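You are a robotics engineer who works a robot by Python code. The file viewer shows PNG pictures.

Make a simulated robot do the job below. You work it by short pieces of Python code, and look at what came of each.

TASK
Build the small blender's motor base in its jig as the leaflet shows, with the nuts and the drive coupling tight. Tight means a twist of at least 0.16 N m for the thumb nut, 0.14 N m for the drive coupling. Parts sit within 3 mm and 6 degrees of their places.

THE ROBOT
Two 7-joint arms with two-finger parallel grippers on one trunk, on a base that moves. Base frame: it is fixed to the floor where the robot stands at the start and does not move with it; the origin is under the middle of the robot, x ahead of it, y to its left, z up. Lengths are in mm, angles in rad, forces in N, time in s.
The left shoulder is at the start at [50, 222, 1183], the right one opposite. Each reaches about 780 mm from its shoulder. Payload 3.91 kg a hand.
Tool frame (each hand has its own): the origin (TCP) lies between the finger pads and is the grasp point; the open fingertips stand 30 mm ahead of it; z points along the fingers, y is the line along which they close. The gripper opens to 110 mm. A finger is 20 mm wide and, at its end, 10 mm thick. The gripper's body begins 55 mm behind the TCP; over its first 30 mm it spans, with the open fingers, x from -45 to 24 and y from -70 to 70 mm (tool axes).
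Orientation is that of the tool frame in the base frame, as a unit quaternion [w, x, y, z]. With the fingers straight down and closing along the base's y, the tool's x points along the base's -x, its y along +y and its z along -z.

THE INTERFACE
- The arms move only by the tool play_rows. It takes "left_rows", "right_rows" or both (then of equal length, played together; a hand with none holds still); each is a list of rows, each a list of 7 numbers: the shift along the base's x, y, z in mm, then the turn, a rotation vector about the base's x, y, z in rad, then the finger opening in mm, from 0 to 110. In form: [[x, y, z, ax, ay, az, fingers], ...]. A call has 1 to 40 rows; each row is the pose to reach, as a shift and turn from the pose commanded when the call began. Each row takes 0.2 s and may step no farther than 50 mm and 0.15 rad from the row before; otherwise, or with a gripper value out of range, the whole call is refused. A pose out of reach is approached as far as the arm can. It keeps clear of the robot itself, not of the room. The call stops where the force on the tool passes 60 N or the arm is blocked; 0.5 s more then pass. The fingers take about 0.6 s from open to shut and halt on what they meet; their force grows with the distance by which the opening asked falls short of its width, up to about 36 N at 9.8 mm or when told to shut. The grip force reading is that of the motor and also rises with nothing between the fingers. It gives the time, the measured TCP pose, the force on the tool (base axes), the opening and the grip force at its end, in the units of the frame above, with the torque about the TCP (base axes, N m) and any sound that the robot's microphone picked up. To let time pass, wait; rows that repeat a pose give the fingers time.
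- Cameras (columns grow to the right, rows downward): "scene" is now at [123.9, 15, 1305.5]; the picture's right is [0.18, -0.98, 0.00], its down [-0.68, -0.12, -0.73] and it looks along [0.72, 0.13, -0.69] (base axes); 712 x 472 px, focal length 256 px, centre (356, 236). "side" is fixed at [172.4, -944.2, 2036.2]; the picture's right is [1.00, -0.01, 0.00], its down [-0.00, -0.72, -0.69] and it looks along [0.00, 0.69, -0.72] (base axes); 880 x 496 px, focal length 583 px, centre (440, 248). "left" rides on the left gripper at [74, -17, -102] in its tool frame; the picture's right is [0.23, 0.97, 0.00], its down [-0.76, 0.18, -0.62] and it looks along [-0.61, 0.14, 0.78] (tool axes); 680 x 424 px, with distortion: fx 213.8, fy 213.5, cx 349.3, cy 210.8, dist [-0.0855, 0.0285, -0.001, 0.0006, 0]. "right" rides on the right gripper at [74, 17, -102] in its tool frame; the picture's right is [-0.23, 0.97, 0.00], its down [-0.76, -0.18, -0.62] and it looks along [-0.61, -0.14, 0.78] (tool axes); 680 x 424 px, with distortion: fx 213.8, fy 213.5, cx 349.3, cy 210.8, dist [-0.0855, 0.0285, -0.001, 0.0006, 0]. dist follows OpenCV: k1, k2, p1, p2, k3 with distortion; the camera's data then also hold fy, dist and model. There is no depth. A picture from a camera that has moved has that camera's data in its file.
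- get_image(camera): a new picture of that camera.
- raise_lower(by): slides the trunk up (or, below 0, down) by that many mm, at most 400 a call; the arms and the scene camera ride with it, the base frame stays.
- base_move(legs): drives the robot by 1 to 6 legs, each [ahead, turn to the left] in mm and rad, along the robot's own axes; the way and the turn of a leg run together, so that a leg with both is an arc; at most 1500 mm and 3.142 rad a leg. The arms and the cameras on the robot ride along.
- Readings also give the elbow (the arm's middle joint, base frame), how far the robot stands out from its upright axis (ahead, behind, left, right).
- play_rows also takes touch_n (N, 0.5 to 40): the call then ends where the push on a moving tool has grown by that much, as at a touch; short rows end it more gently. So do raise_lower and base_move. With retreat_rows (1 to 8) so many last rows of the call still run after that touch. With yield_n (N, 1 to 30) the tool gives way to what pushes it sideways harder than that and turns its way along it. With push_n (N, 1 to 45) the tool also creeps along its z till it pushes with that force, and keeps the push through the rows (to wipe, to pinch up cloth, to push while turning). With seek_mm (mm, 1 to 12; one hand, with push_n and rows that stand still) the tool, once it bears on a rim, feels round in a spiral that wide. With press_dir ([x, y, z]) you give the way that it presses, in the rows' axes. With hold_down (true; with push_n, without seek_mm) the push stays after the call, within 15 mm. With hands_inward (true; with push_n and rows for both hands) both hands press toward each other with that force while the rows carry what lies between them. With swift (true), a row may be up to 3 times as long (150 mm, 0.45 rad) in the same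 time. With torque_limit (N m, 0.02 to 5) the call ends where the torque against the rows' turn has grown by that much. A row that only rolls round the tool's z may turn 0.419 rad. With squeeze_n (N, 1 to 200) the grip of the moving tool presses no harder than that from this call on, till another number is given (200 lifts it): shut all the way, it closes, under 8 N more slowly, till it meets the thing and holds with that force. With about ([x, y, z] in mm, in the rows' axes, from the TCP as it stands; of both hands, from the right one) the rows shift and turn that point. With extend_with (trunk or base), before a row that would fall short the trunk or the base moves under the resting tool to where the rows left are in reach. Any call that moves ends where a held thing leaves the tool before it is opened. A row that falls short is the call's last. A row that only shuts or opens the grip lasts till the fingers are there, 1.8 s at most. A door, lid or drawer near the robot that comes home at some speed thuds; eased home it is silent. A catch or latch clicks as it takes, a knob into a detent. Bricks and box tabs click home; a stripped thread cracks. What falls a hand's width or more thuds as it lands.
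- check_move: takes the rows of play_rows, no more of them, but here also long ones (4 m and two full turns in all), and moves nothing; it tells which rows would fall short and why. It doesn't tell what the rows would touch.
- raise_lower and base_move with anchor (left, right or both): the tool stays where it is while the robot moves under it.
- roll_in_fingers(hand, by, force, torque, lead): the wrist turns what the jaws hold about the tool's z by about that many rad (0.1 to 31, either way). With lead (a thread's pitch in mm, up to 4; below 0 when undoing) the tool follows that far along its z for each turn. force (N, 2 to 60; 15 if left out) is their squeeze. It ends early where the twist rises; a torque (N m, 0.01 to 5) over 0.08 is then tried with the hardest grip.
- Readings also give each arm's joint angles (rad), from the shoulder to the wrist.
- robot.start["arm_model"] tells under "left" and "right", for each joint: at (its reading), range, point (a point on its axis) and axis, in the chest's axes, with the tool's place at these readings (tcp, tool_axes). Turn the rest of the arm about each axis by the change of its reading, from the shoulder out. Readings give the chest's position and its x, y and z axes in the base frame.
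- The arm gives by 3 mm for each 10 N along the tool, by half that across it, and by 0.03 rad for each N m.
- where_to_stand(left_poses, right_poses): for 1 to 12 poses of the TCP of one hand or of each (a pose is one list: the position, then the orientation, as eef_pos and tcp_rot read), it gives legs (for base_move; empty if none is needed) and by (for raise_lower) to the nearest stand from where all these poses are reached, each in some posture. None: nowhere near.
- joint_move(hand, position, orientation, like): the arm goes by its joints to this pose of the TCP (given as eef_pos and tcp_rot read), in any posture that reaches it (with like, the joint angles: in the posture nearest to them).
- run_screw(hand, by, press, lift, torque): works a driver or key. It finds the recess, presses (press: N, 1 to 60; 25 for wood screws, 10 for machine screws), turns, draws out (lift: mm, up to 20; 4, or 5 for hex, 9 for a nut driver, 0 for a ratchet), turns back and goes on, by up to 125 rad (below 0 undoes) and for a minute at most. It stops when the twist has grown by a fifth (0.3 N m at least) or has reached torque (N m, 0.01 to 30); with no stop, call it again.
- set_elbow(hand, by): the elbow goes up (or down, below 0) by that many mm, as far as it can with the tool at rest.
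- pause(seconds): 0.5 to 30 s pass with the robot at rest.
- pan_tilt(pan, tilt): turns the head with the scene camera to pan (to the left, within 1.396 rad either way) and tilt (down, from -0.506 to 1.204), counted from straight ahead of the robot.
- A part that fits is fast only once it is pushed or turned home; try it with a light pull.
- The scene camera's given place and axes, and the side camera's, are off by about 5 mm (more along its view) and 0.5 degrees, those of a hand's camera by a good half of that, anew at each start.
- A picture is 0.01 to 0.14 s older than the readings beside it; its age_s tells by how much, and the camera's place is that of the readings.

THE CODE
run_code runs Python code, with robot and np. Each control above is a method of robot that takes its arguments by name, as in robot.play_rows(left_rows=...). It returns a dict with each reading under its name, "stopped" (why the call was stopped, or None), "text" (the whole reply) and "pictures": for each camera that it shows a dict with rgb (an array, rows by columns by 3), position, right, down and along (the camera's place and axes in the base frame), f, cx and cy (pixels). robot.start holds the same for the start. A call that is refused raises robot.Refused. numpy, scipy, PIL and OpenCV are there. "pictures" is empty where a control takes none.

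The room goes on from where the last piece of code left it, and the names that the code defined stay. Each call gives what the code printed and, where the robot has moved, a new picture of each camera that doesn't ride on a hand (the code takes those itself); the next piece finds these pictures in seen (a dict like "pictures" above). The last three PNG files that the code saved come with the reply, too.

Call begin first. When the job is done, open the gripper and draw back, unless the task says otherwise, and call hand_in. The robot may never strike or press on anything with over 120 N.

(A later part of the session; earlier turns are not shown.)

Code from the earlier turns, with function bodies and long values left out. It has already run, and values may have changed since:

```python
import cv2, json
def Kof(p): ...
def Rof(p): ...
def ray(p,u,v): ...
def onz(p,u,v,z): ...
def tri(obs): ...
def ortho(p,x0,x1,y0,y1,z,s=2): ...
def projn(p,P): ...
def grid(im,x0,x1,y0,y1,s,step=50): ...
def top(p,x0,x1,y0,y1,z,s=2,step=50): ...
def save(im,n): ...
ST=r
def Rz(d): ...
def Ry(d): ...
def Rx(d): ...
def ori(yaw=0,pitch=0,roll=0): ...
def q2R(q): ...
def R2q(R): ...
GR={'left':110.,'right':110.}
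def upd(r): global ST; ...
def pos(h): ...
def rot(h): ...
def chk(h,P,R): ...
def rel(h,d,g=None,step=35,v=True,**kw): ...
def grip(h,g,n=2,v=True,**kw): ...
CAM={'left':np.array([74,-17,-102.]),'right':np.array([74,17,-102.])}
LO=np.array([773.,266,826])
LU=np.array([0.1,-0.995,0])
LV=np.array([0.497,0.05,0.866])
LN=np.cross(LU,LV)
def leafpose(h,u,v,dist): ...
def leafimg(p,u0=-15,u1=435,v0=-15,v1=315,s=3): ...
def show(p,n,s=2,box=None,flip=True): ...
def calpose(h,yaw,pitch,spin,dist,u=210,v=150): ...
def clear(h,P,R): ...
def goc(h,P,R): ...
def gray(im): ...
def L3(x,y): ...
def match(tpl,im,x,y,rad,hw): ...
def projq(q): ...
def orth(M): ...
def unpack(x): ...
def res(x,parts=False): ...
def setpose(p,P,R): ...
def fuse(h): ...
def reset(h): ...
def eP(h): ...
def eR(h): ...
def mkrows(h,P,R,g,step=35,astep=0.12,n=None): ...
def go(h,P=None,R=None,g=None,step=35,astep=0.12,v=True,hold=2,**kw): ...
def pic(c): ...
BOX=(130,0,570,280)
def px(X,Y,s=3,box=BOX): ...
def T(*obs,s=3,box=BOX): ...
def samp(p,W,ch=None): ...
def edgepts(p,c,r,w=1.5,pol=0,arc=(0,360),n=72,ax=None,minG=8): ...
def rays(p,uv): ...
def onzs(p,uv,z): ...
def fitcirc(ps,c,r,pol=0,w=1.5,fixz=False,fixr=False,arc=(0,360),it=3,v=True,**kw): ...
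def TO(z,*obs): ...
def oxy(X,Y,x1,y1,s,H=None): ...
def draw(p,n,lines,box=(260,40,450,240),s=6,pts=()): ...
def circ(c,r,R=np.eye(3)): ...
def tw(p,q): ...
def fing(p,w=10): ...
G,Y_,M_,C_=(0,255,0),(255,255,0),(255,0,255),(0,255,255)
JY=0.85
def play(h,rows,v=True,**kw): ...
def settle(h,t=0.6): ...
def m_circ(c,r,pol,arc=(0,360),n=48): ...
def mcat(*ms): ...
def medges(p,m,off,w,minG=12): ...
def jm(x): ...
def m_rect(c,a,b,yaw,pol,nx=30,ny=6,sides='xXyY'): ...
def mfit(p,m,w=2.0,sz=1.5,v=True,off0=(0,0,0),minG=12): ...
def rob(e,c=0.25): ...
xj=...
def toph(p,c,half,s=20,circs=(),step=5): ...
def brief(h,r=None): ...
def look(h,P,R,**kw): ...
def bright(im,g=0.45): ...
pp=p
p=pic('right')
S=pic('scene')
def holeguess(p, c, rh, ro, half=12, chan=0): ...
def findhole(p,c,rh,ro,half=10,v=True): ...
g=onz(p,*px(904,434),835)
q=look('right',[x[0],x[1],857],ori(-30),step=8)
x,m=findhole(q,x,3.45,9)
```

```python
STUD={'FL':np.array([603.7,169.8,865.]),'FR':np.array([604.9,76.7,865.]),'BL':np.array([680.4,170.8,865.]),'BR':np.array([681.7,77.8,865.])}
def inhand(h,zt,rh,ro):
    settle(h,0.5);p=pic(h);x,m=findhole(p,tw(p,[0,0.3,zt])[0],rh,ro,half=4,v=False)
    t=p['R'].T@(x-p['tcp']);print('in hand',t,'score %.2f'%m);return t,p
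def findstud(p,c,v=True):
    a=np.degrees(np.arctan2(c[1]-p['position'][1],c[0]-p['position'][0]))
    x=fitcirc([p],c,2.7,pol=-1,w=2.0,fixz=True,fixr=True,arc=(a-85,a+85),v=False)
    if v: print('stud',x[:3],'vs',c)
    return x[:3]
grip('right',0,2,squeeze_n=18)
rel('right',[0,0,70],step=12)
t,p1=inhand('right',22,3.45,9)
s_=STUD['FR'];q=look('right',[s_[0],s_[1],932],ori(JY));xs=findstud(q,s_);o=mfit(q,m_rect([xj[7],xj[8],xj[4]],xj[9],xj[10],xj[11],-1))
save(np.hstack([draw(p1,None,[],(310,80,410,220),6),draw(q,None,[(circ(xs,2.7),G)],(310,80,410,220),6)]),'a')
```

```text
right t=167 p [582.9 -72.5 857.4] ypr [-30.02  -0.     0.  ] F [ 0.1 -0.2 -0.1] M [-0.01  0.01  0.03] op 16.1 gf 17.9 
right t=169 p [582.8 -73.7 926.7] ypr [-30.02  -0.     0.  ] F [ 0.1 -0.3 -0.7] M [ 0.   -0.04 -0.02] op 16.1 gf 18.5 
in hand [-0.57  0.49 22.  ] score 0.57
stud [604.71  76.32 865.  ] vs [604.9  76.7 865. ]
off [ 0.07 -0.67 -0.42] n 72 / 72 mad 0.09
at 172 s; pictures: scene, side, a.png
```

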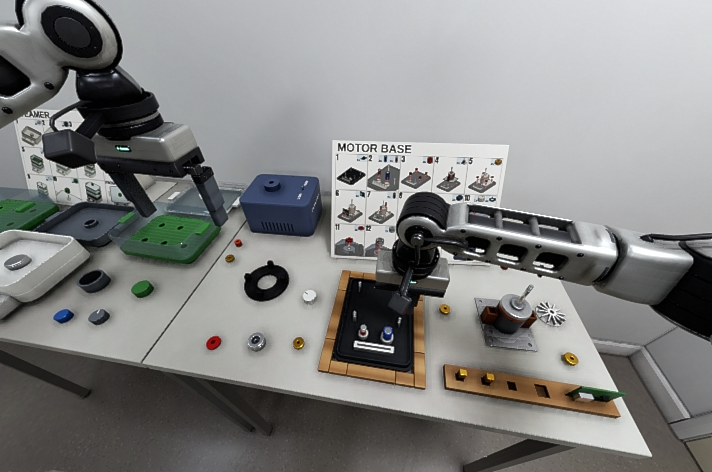

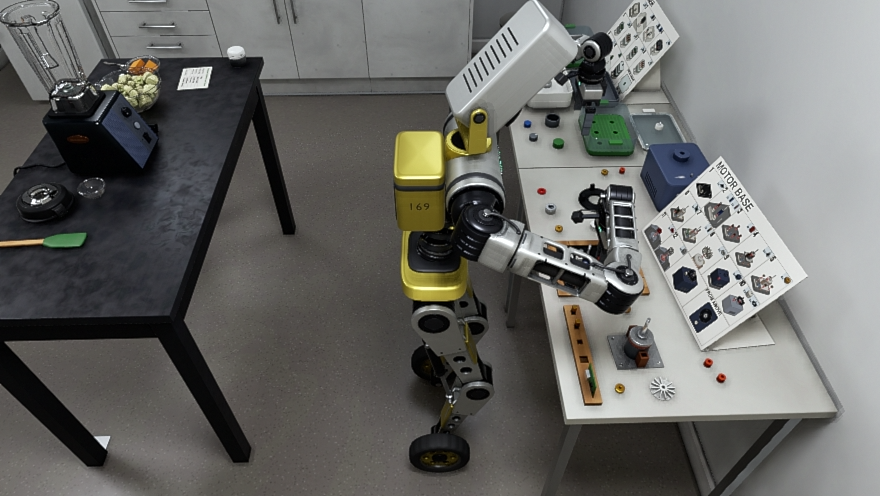

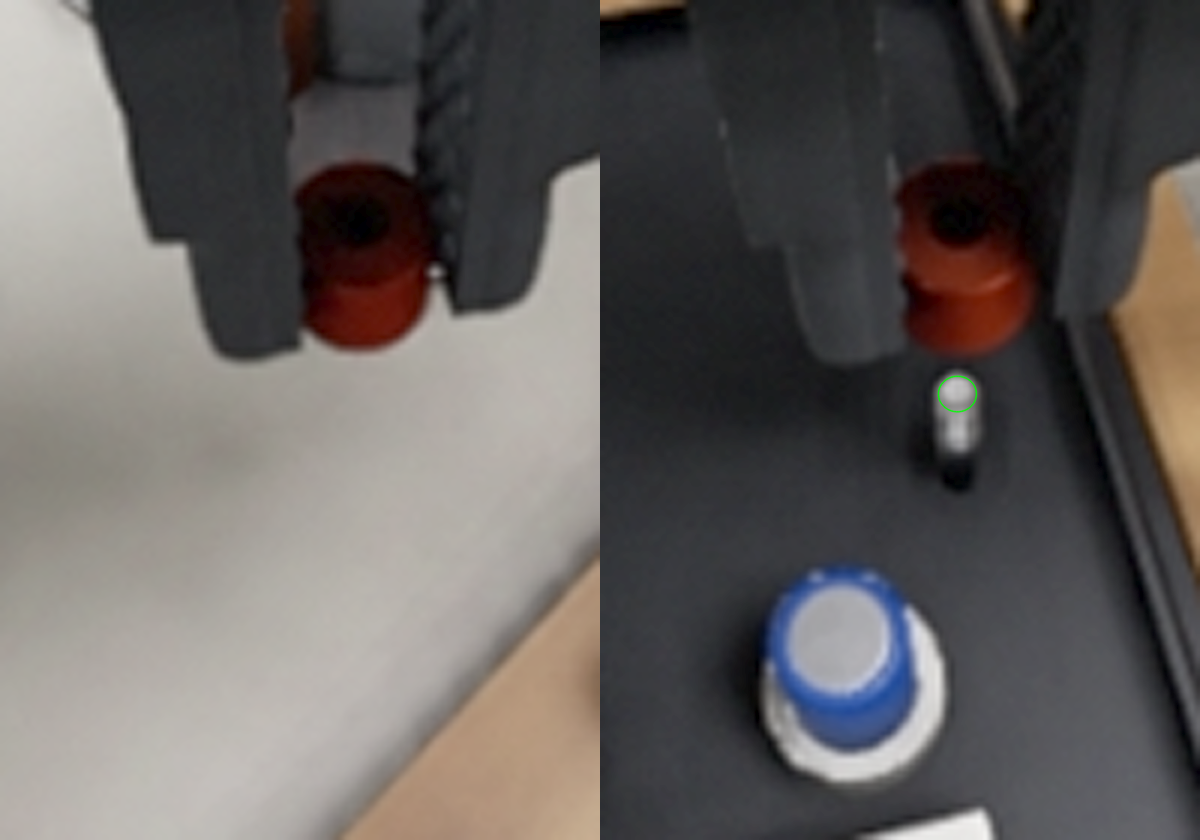

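```python
def over(h,tgt,t,z,**kw):
    R=eR(h);P=np.array(tgt)-R@np.array(t);P[2]=z
    return go(h,P,None,step=12,**kw)
def seek(h,n=10,mm=2.5,**kw):
    r=play(h,[[0,0,0,0,0,0,GR[h]]]*3,push_n=n,seek_mm=mm,**kw);return r
over('right',xs,[-0.5,0.5,36],904)
seek('right',9)
settle('right');p=pic('right');brief('right')
draw(p,'a',[],(290,60,440,220),5);
```

```text
right t=173 p [604.1  77.6 905.1] ypr [0.92 0.34 0.11] F [-1.3 -0.2  2.5] M [-0.04  0.01 -0.03] op 16.1 gf 18.4 
right t=180 p [603.5  75.6 870.7] ypr [1.37 0.7  0.91] F [ 0.7 -1.   0. ] M [-0.03  0.03  0.01] op 16.1 gf 17.7 STOP stopped in row 3 (right hand): it sank and bears again, or is held from two sides; the commanded pose is now the measured one the right tool went since the first touch: [0.4, -2.9, -33.8]
right t=180 p [603.4  75.7 870.7] ypr [1.37 0.7  0.91] F [-0.4 -0.9 -0.4] M [ 0.02 -0.03 -0.04] op 16.1 gf 18.2
at 180 s; pictures: scene, side, a.png
```

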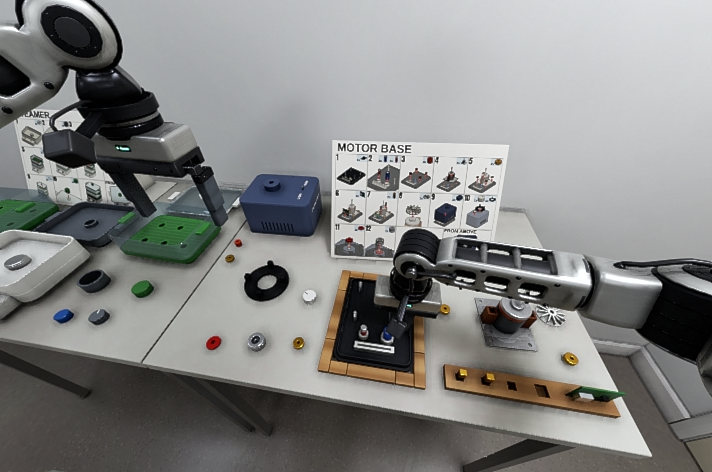

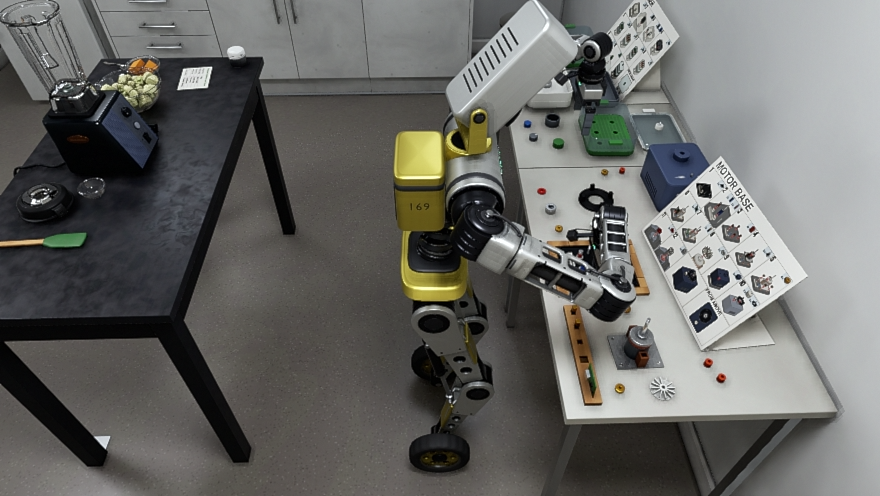

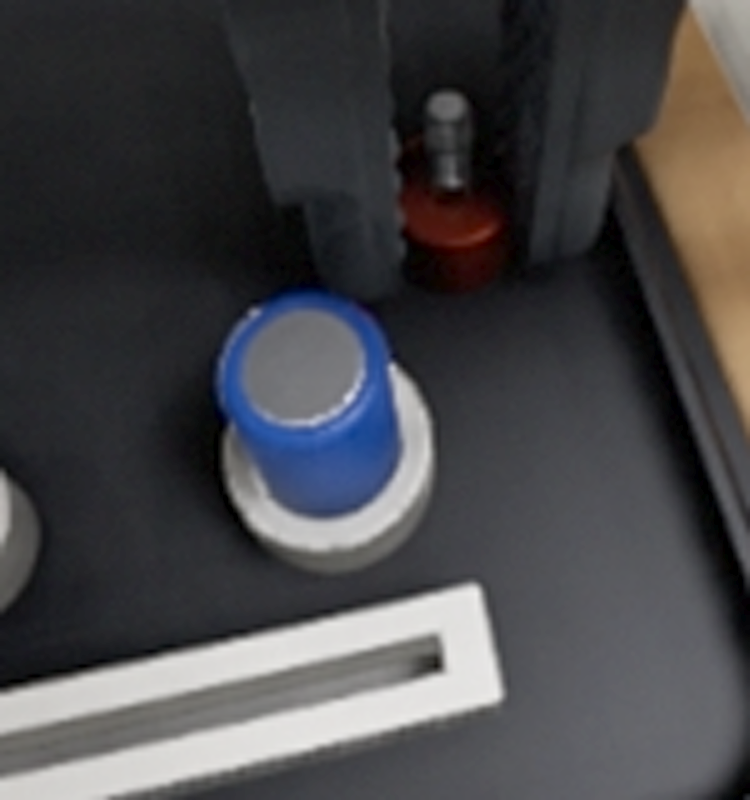

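```python
grip('right',24,3)
rel('right',[0,0,55],step=12);settle('right');pa=pic('right')
go('right',[640,0,1030],ori(0),g=110,squeeze_n=200)
OV=[]
for P,R in [([690,-110,1010],ori(0)),([690,-200,1010],ori(0)),([640,-160,1010],ori(-40)),([760,-210,1000],ori(0,15))]:
    OV.append(look('right',P,R))
for P,R in [([830,-180,857],ori(0)),([842,-220,857],ori(0)),([830,-180,857],ori(0,10))]: print(chk('right',P,R))
draw(pa,'a',[],(290,60,440,220),4);show(OV[1],'b',3,BOX);show(OV[3],'c',3,BOX)
```

```text
right t=181 p [603.4  75.5 870.8] ypr [1.37 0.7  0.91] F [-0.1  0.   0.3] M [0.   0.02 0.01] op 24.2 gf 0.0 
right t=183 p [604.4  75.6 925.8] ypr [1.37 0.7  0.91] F [-1.4 -0.9  0.5] M [0.01 0.02 0.01] op 24.2 gf 0.1 
right t=185 p [ 641.9   -1.1 1028.5] ypr [-0.11 -0.11 -0.23] F [ 0.  -0.5  0.7] M [ 0.03 -0.02  0.01] op 109.9 gf 0.0 
right hand would fall short: row 5 (row 5: joint 7 at its end (1 is at the shoulder); short by 19.0 mm and 0.035 rad; the last pose is in reach with the trunk moved by -50.0 mm; with extend_with the robot looks for a place from which the rows are in reach)
right hand would fall short: row 4, 5 (row 4: joint 7 at its end (1 is at the shoulder); short by 8.0 mm and 0.017 rad; no clear posture reaches the last pose from here; it does with the base 100.0 mm ahead and 0.0 to the left; it does with the tool turned by [0.0, -0.524, 0.0] rad about the base axes; with extend_with the robot looks for a place from which the rows are in reach)
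every row is in reach
at 193 s; pictures: scene, side, a.png, b.png, c.png
```

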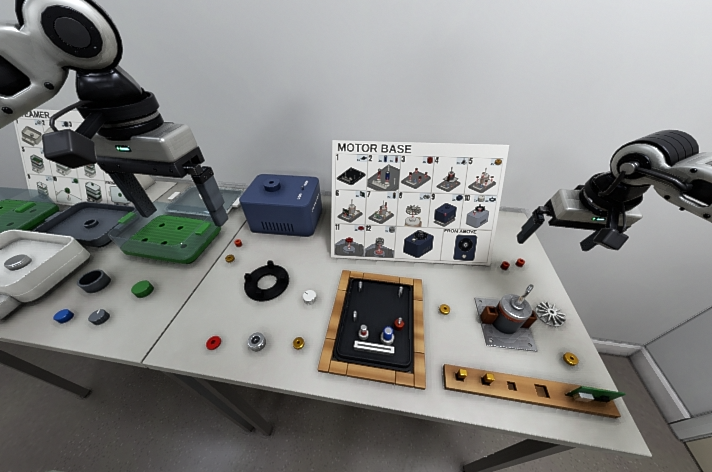

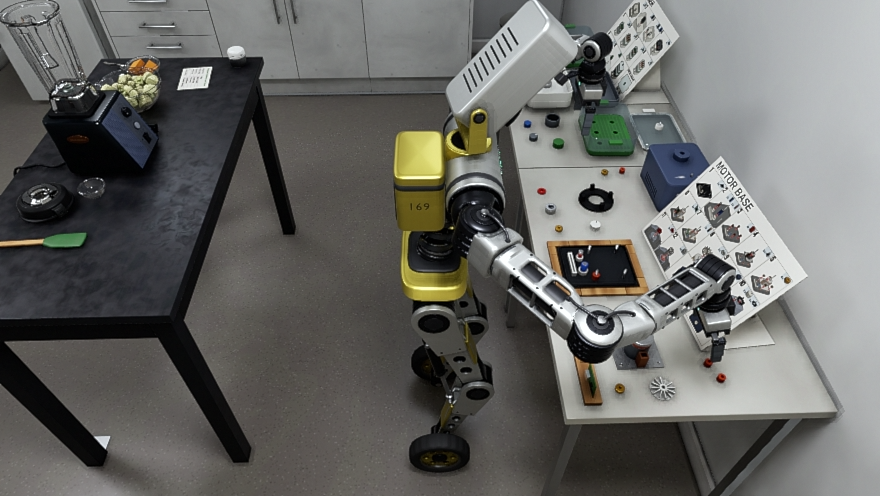

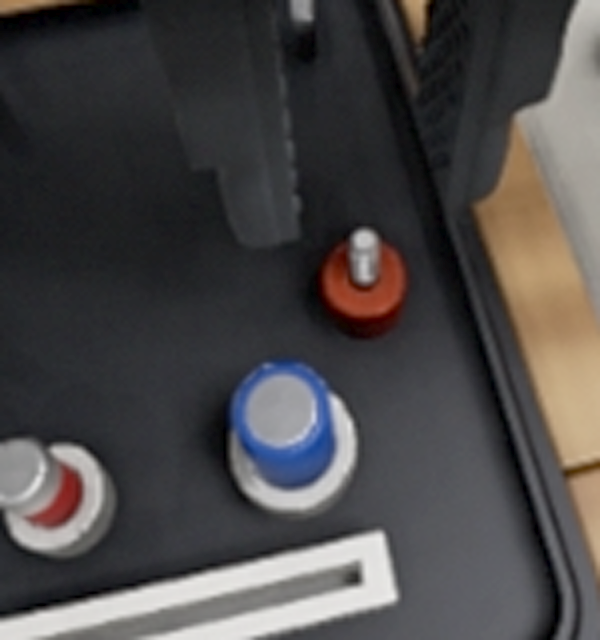

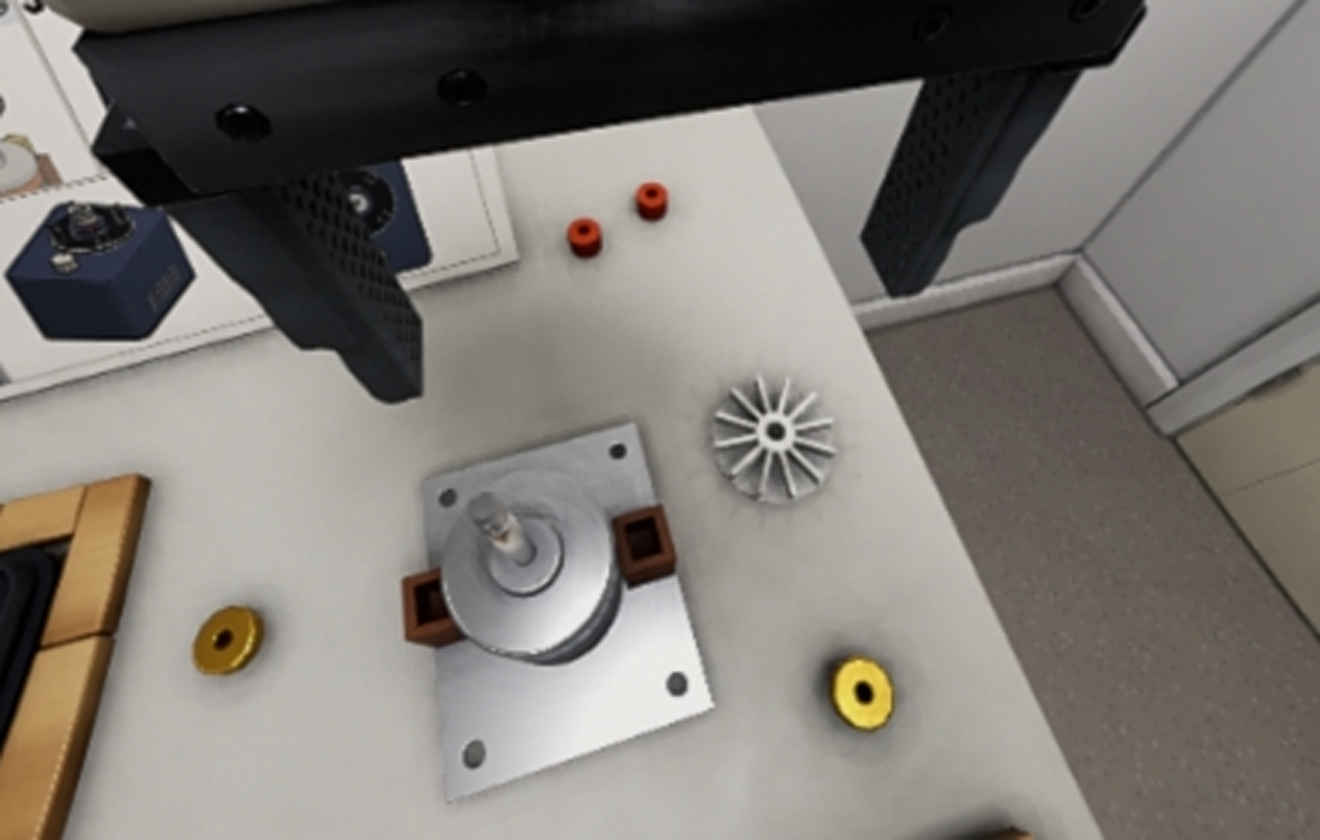

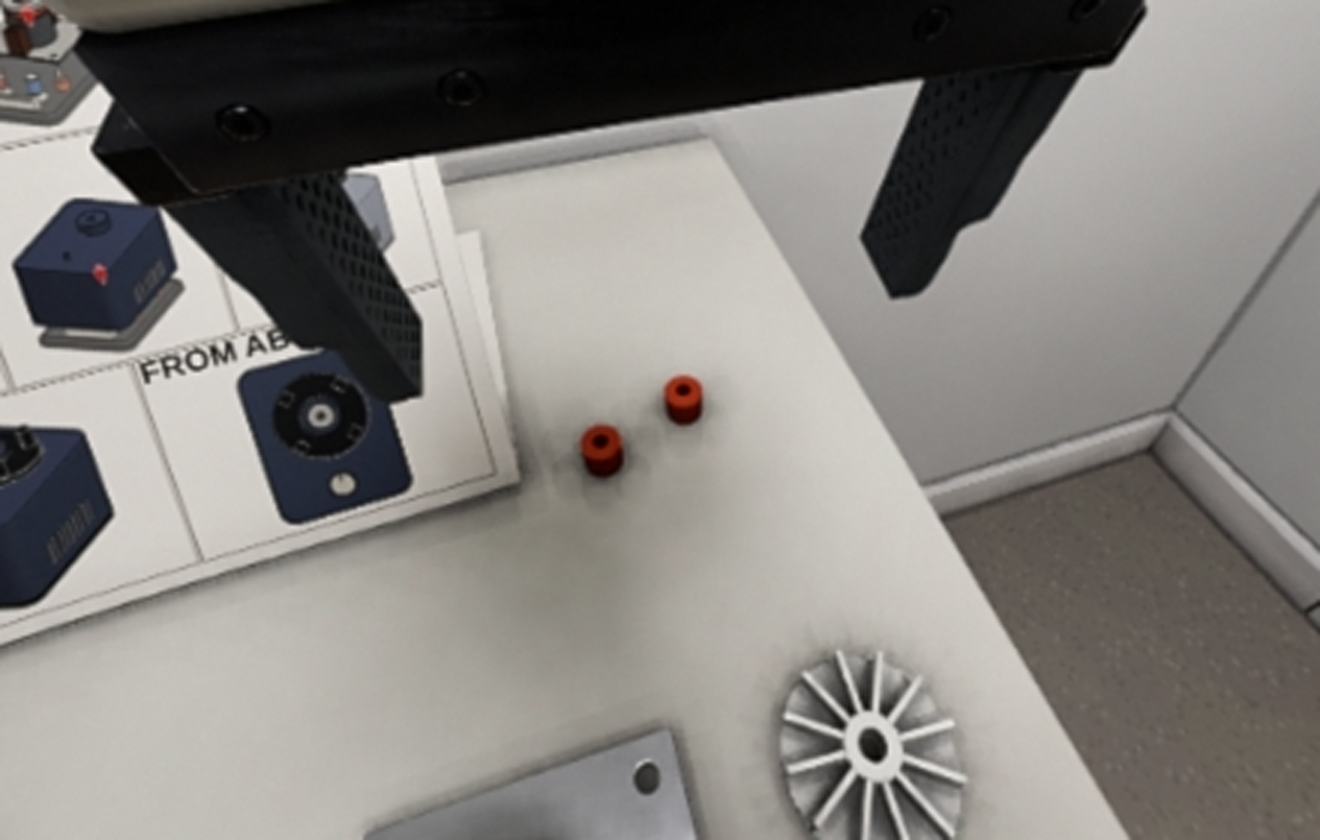

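```python
mA=onz(OV[3],*px(600,441),835);mB=onz(OV[3],*px(683,390),835);print(mA,mB,T((OV[3],600,441),(OV[1],584,230)),T((OV[3],683,390),(OV[1],651,193)))
def leafclear(h,P,R):
    pts=np.array([[x,y,z] for x in(-47,0,26) for y in np.linspace(-72,72,25) for z in(-55,-85,-130)]+[[x,y,z] for x in(-10,10) for y in(-34,34) for z in(30,0,-55)]+[CAM[h]+[dx,dy,dz] for dx in(-25,25) for dy in(-25,25) for dz in(-25,25)])
    W=P+pts@R.T-(LO-LN*4.5)
    u,v,n=W@LU,W@LV,W@LN
    du=np.maximum(0,np.maximum(6-u,u-409));dv=np.maximum(0,v-300)
    return np.sqrt(du**2+dv**2+np.maximum(n,0)**2).min().round(1)
for m_ in(mA,mB):
  for yaw,pit in[(0,15),(0,20),(-10,20),(10,15)]:
    R=ori(yaw,pit);P=m_-[0,0,7]-R@[0,0,28]
    print(yaw,pit,P,leafclear('right',P,R),P+R@CAM['right'],chk('right',P,R)[:150])
```

```text
[ 826.99 -188.1   835.  ] [ 844.15 -229.85  835.  ] (array([ 820.37, -188.65,  844.3 ]), array([0.44, 0.44])) (array([ 837.73, -228.82,  843.47]), array([0.25, 0.25]))
0 15 [ 819.74 -188.1   855.05] 13.5 [ 721.86 -171.1   934.42] every row is in reach
0 20 [ 817.41 -188.1   854.31] 13.5 [ 712.99 -171.1   924.85] every row is in reach
-10 20 [ 817.55 -186.43  854.31] 13.1 [ 717.67 -151.56  924.85] every row is in reach
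10 15 [ 819.85 -189.36  855.05] 13.6 [ 720.51 -189.61  934.42] every row is in reach
0 15 [ 836.91 -229.85  855.05] 23.1 [ 739.03 -212.85  934.42] every row is in reach
0 20 [ 834.58 -229.85  854.31] 25.7 [ 730.15 -212.85  924.85] every row is in reach
-10 20 [ 834.72 -228.18  854.31] 26.8 [ 734.84 -193.31  924.85] every row is in reach
10 15 [ 837.02 -231.11  855.05] 24.8 [ 737.67 -231.36  934.42] right hand would fall short: row 5 (row 5: joint 7 at its end (1 is at the shoulder); short by 31.0 mm and 0.035 rad; another posture of the arm reach
at 193 s; pictures: scene, side
```

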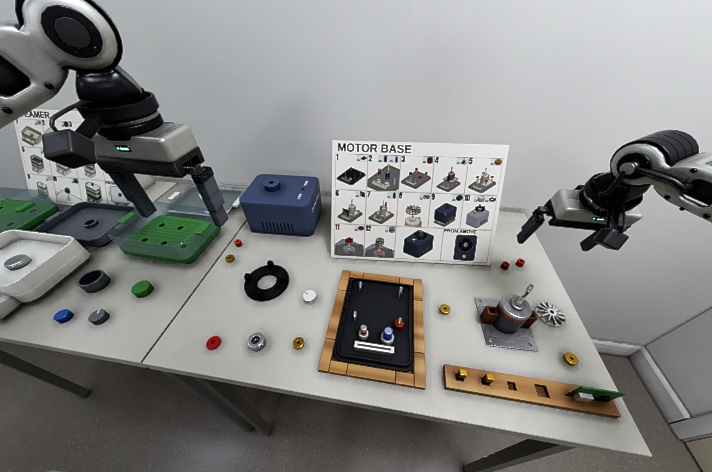

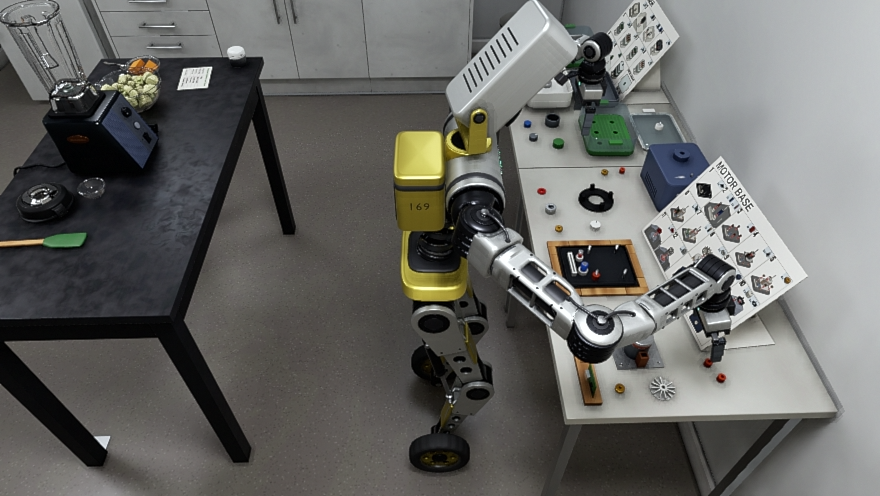

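```python
def tipP(c,z,R): return np.array([c[0],c[1],z])-R@[0,0,30]
def pickround(h,c,rh,ro,R,ztip,op,sq=18,stages=(60,22),half=10):
    c=np.array(c,float)
    for i,dz in enumerate(stages):
        q=look(h,tipP(c,ztip+dz,R),R,g=op,step=30 if i==0 else 15,squeeze_n=200);c,m=findhole(q,c,rh,ro,half if i==0 else 5)
        if m<0.6: draw(q,'a',[(circ(c,ro),Y_)],(230,20,470,260),4);raise Exception('not found')
    go(h,tipP(c,ztip,R),R,step=5,touch_n=6,v=False);settle(h,0.5);q=pic(h)
    c,m=findhole(q,c,rh,ro,5);e=R.T@(c-[0,0,c[2]-ztip]-(eP(h)+R@[0,0,30]));print('before grip',e)
    if m<0.5 or np.abs(e).max()>2.5 or ST['stopped']: draw(q,'a',[(circ(c,ro),Y_)],(230,20,470,260),4);raise Exception('off')
    grip(h,0,2,squeeze_n=sq)
    t=eR(h).T@(c-eP(h));t[1]=0.5 if h=='right' else t[1]
    rel(h,[0,0,50],step=10,v=False);settle(h,0.5);p=pic(h)
    x,m=findhole(p,tw(p,t)[0],rh,ro,3,v=False);t2=p['R'].T@(x-p['tcp']);print('in hand',t,t2,'%.2f'%m,'op',ST[h+'_opening'])
    return (t2 if np.linalg.norm(t2-t)<1.5 else t),p
R15=ori(0,15)
t,p=pickround('right',mB,3.45,9,R15,828,30)
draw(p,'a',[(circ(tw(p,t)[0],9),Y_)],(290,60,440,220),5);
```

```text
hole [ 844.41 -230.07  835.      3.49] score 0.95
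hole [ 844.38 -230.11  835.      3.52] score 0.88
hole [ 844.34 -229.6   835.      3.4 ] score 0.86
before grip [-0.34  1.02  0.19]
right t=200 p [ 836.7 -229.6  857. ] ypr [ 0.   15.06  0.  ] F [0.3 0.5 0.4] M [ 0.01 -0.01 -0.03] op 16.1 gf 17.6 
in hand [-2.14  0.5  23.43] [-1.92  0.49 23.37] 0.53 op 16.1
at 201 s; pictures: scene, side, a.png
```

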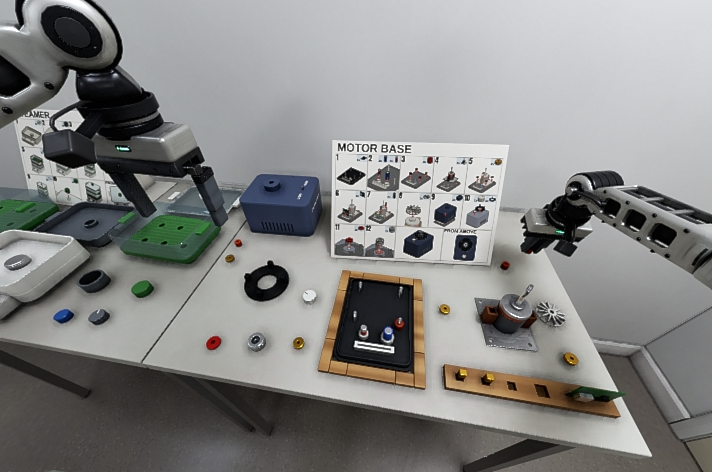

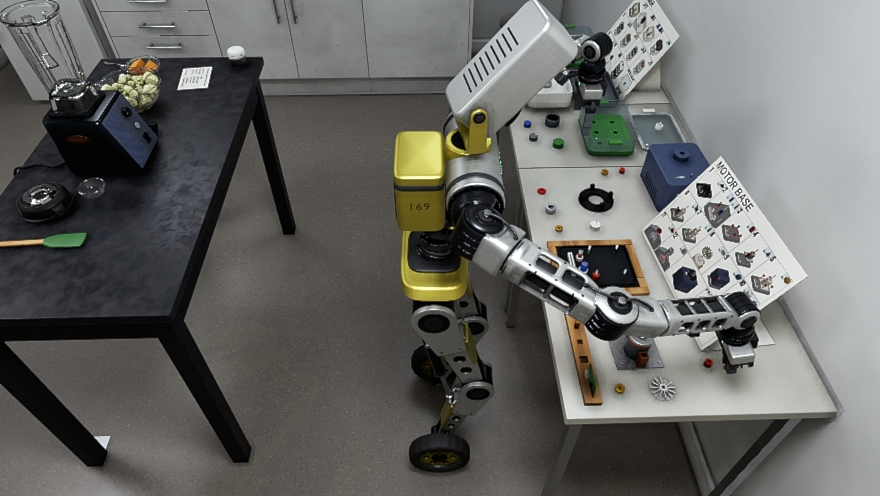

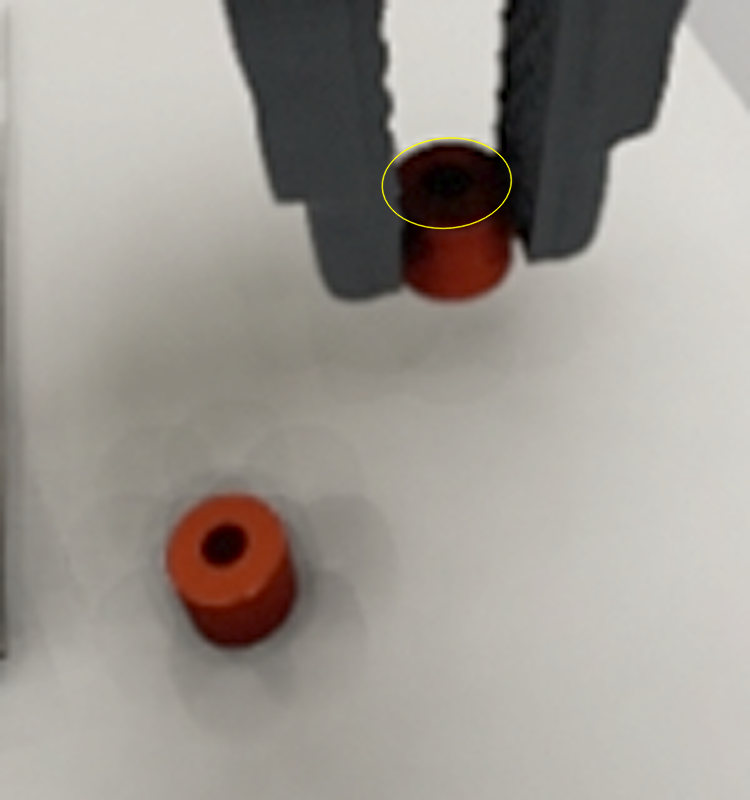

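```python
def topP(c,z,R,t): return np.array([c[0],c[1],z])-R@np.array(t)
def placemount(h,s_,t,R,H=14):
    q=look(h,topP(s_,865+H+32,R,t),R);xs=findstud(q,s_)
    assert np.linalg.norm(xs-s_)<2.5
    xs=0.7*xs+0.3*s_
    go(h,topP(xs,870+H,R,t),R,step=10,touch_n=4)
    seek(h,9,press_dir=[0,0,-1]);settle(h,0.5);p=pic(h);print('top of part',tw(p,t)[0])
    save(np.hstack([draw(q,None,[(circ(xs,2.7),G)],(290,70,420,230),5),draw(p,None,[],(290,70,420,230),5)]),'a')
go('right',[815,-230,1020]);go('right',[680,40,1020],ori(JY,15))
placemount('right',STUD['BR'],t,ori(JY,15))
```

```text
right t=203 p [ 814.8 -229.5 1019.9] ypr [ 0.   15.06  0.  ] F [-0.1  0.8  0.4] M [0.03 0.   0.  ] op 16.1 gf 17.1 
right t=205 p [ 681.    40.3 1019.8] ypr [ 0.69 14.7   0.03] F [ 0.2 -0.6 -0.3] M [-0.02  0.01  0.03] op 16.1 gf 16.8 
stud [682.55  77.18 865.  ] vs [681.7  77.8 865. ]
right t=208 p [674.1  77.2 905.8] ypr [ 0.69 15.17  0.02] F [ 0.6  0.1 -0.1] M [0.01 0.   0.01] op 16.1 gf 17.0 
right t=227 p [672.9  76.1 870. ] ypr [ 1.92 15.63  0.31] F [5.4 3.8 6.9] M [ 0.08 -0.17  0.02] op 16.1 gf 17.0  the right tool went since the first touch: [-0.2, -0.8, -0.1]
top of part [680.97  76.95 848.02]
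at 228 s; pictures: scene, side, a.png
```

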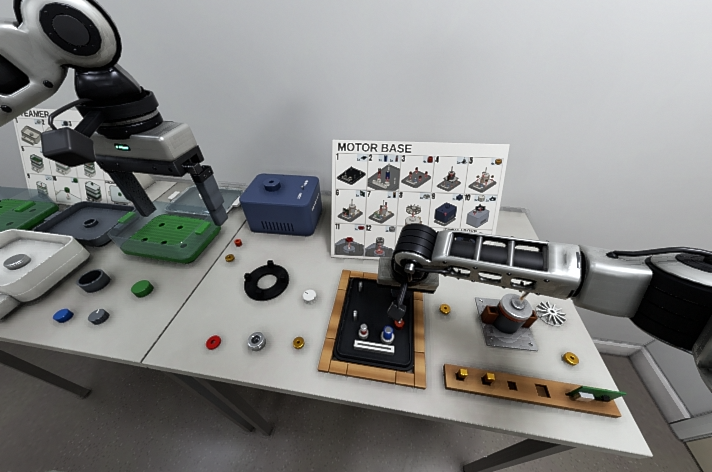

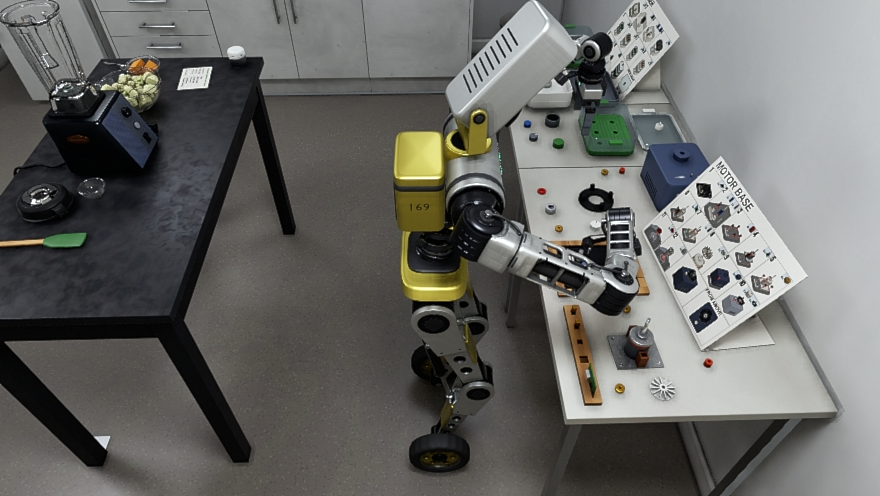

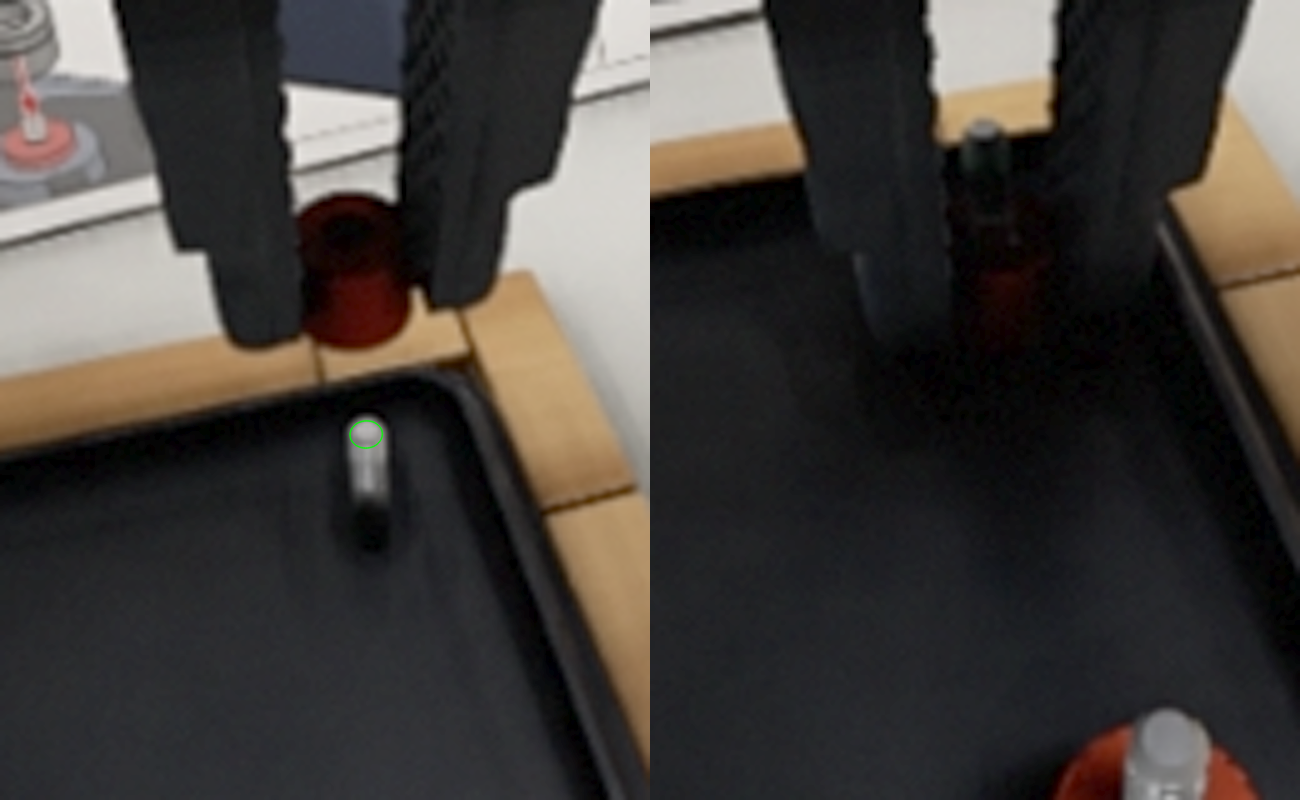

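```python
rel('right',[0.7,0.6,1.5])
grip('right',24,3)
rel('right',[0,0,55],step=12);settle('right');pa=pic('right')
go('right',[680,40,1020],ori(0,15),v=False);go('right',[800,-190,1020],v=False)
t,p=pickround('right',mA,3.45,9,R15,828,30)
save(np.hstack([draw(pa,None,[],(290,60,440,220),4),draw(p,None,[(circ(tw(p,t)[0],9),Y_)],(290,60,440,220),4)]),'a')
```

```text
right t=228 p [672.7  76.2 870. ] ypr [ 0.78 15.4   0.24] F [4.5 4.4 4.4] M [ 0.05 -0.12  0.04] op 16.1 gf 17.0 
right t=230 p [672.8  76.3 870.1] ypr [ 0.76 15.4   0.36] F [0.3 0.  0.1] M [0.03 0.01 0.03] op 24.0 gf 0.0 
right t=231 p [670.   73.1 921.5] ypr [ 0.96 15.06 -0.24] F [-0.1  0.5 -0.3] M [-0.02 -0.01 -0.02] op 24.0 gf 0.1 
hole [ 827.11 -189.17  835.      3.53] score 0.95
hole [ 827.72 -189.18  835.      3.54] score 0.92
hole [ 826.62 -189.55  835.      3.39] score 0.85
before grip [ 0.67 -1.43 -0.68]
right t=242 p [ 820.3 -187.5  856.5] ypr [-0.13 15.06  0.13] F [ 0.6  0.5 -0.4] M [ 0.02  0.01 -0.01] op 16.4 gf 16.9 
in hand [-1.13  0.5  22.56] [ 0.29  1.46 22.18] 0.54 op 16.4
at 244 s; pictures: scene, side, a.png
```

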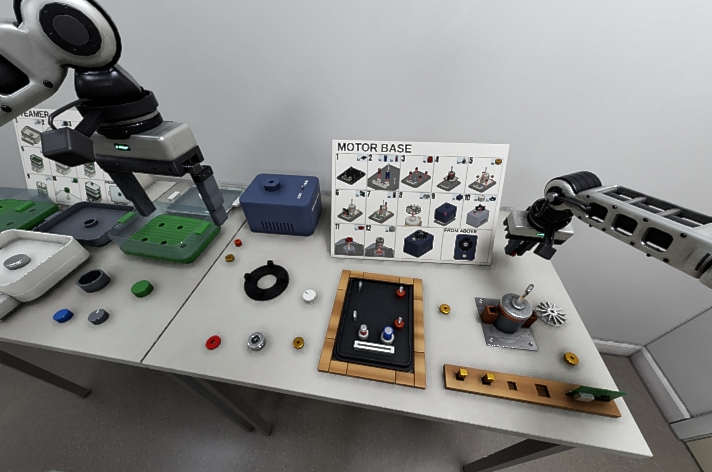

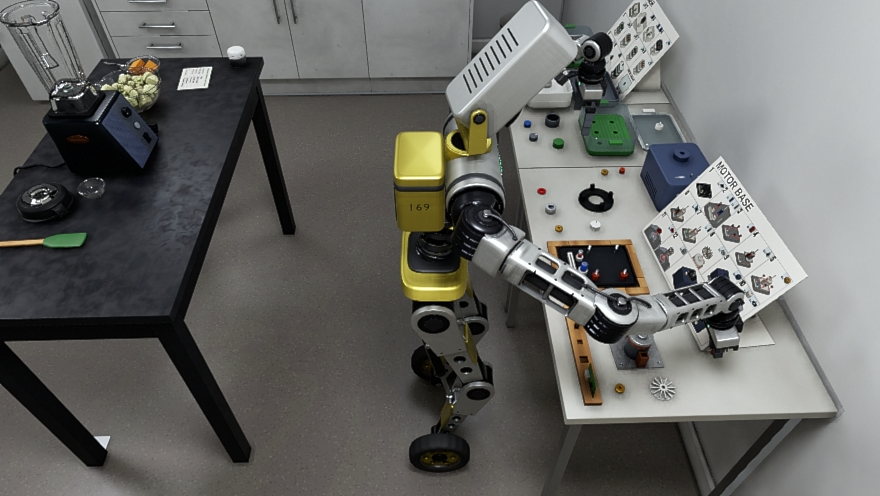

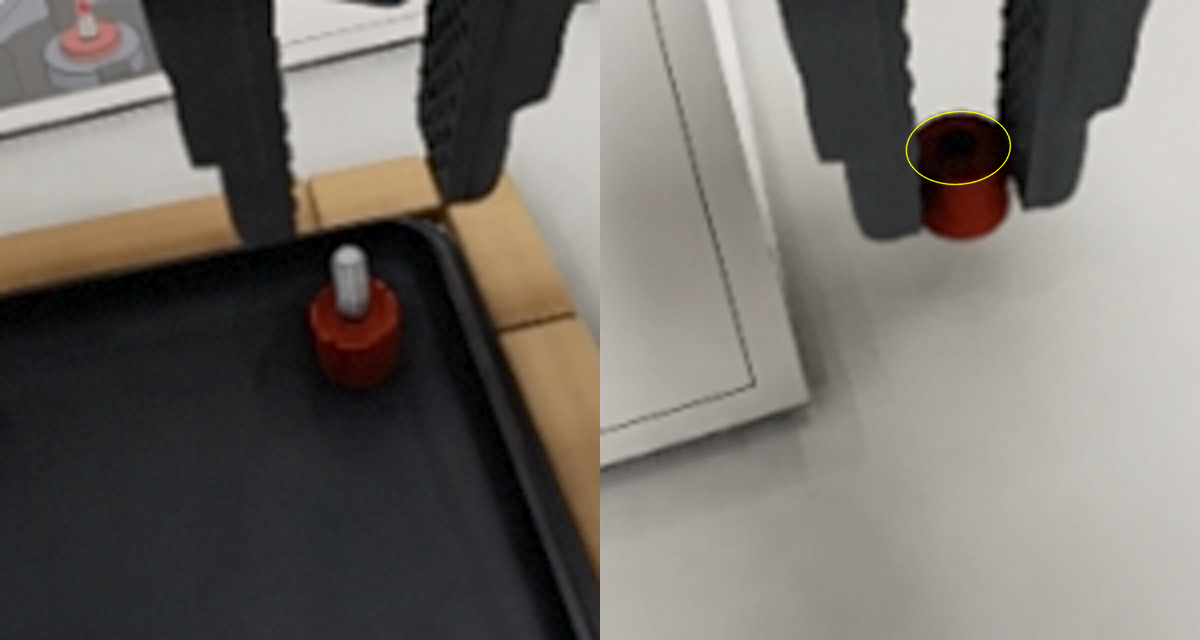

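```python
def placemount(h,s_,t,R,H=14):
    q=look(h,topP(s_,865+H+32,R,t),R);xs=findstud(q,s_)
    assert np.linalg.norm(xs-s_)<2.5
    xs=0.7*xs+0.3*s_
    go(h,topP(xs,871+H,R,t),R,step=10,touch_n=4,v=False)
    r=rel(h,[0,0,-42],step=2,touch_n=5)
    z=(pos(h)+rot(h)@t)[2];print('top z',z)
    if z>851:
        seek(h,9,press_dir=[0,0,-1])
    settle(h,0.5);p=pic(h);print('top of part',tw(p,t)[0])
    save(np.hstack([draw(q,None,[(circ(xs,2.7),G)],(290,70,420,230),5),draw(p,None,[],(290,70,420,230),5)]),'a')
t=np.array([-1.9,0.5,23.4])
go('right',[800,-190,1020],v=False);go('right',[675,150,1020],ori(JY,15))
placemount('right',STUD['BL'],t,ori(JY,15))
```

```text
right t=248 p [ 674.3  150.9 1019.9] ypr [ 0.82 15.17 -0.11] F [-1.  -0.3 -0.5] M [ 0.01 -0.01  0.03] op 16.4 gf 17.0 
stud [678.77 170.08 865.  ] vs [680.4 170.8 865. ]
right t=256 p [670.7 169.2 870. ] ypr [ 0.94 15.17 -0.13] F [-0.6  0.3  0.4] M [-0.03  0.01  0.  ] op 16.4 gf 16.8 STOP stopped in row 21 (right hand): the force on the tool changed by as much as was asked; the commanded pose now lies on the row's line, as far
top z 847.9120382885023
top of part [678.7  169.78 847.91]
at 256 s; pictures: scene, side, a.png
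```

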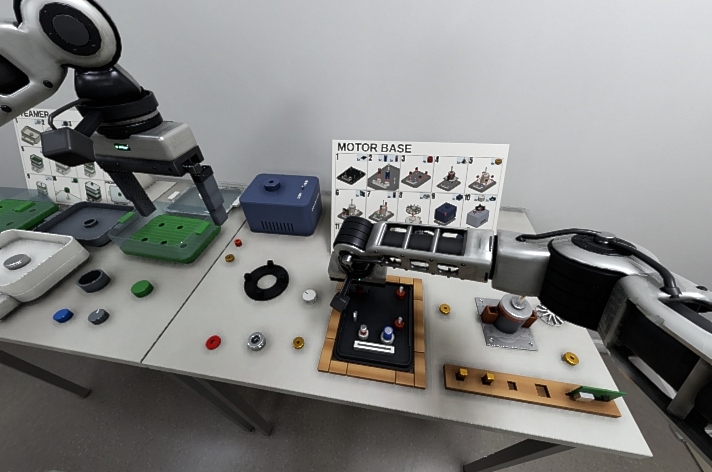

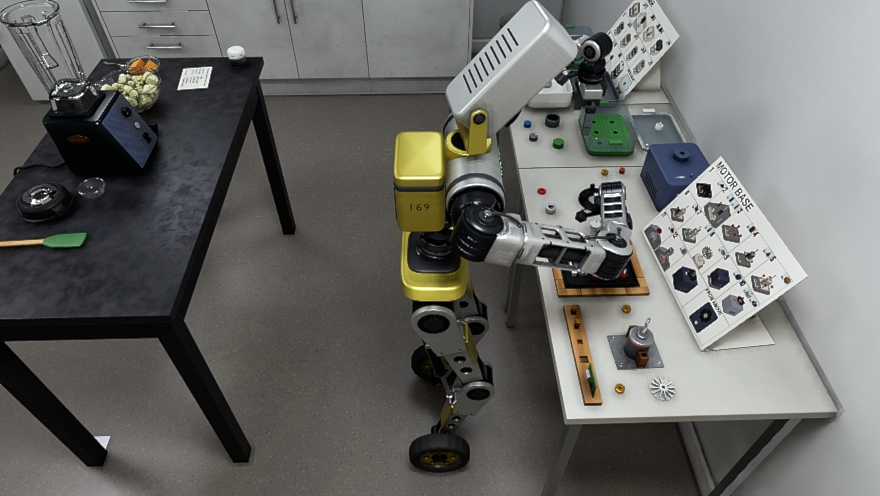

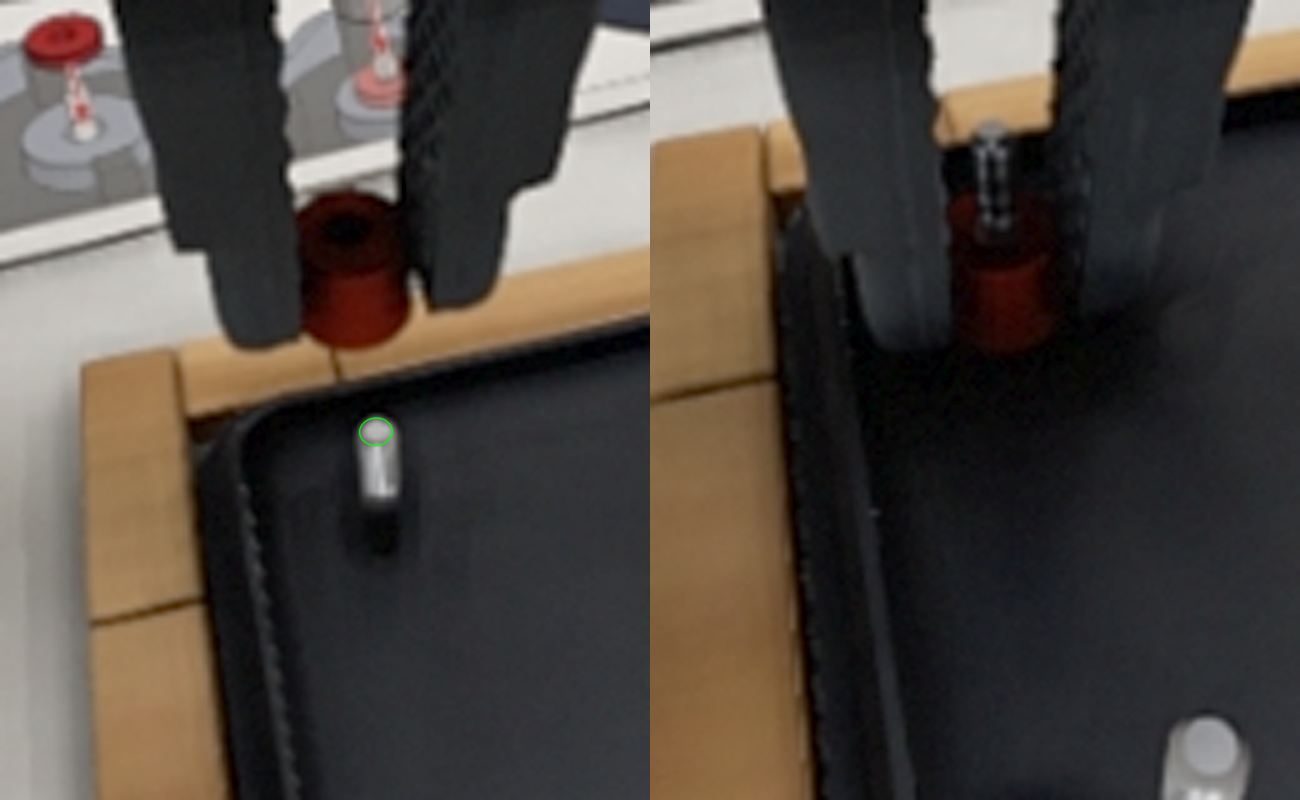

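```python
grip('right',24,3)
rel('right',[0,0,60],step=12,v=False)
go('right',[600,-150,1080],ori(0),g=60)
reset('left')
LS=[]
for P,R in [([700,480,1020],ori(0)),([740,540,980],ori(0,15)),([760,400,1040],ori(0,25)),([680,330,960],ori(0)),([680,430,950],ori(0)),([550,400,930],ori(0)),([550,300,930],ori(0))]:
    LS.append(look('left',P,R))
show(LS[1],'a',3,BOX);show(LS[2],'b',3,BOX);show(LS[3],'c',3,BOX)
```

```text
right t=257 p [670.9 169.4 870.1] ypr [ 1.06 14.7  -0.14] F [ 0.2  1.  -0.9] M [0.03 0.02 0.02] op 24.2 gf 0.1 
right t=262 p [ 600.  -150.6 1079.5] ypr [-0.23 -0.    0.  ] F [0.3 0.8 0.4] M [ 0.01 -0.01  0.  ] op 60.0 gf 0.1
at 274 s; pictures: scene, side, a.png, b.png, c.png
```

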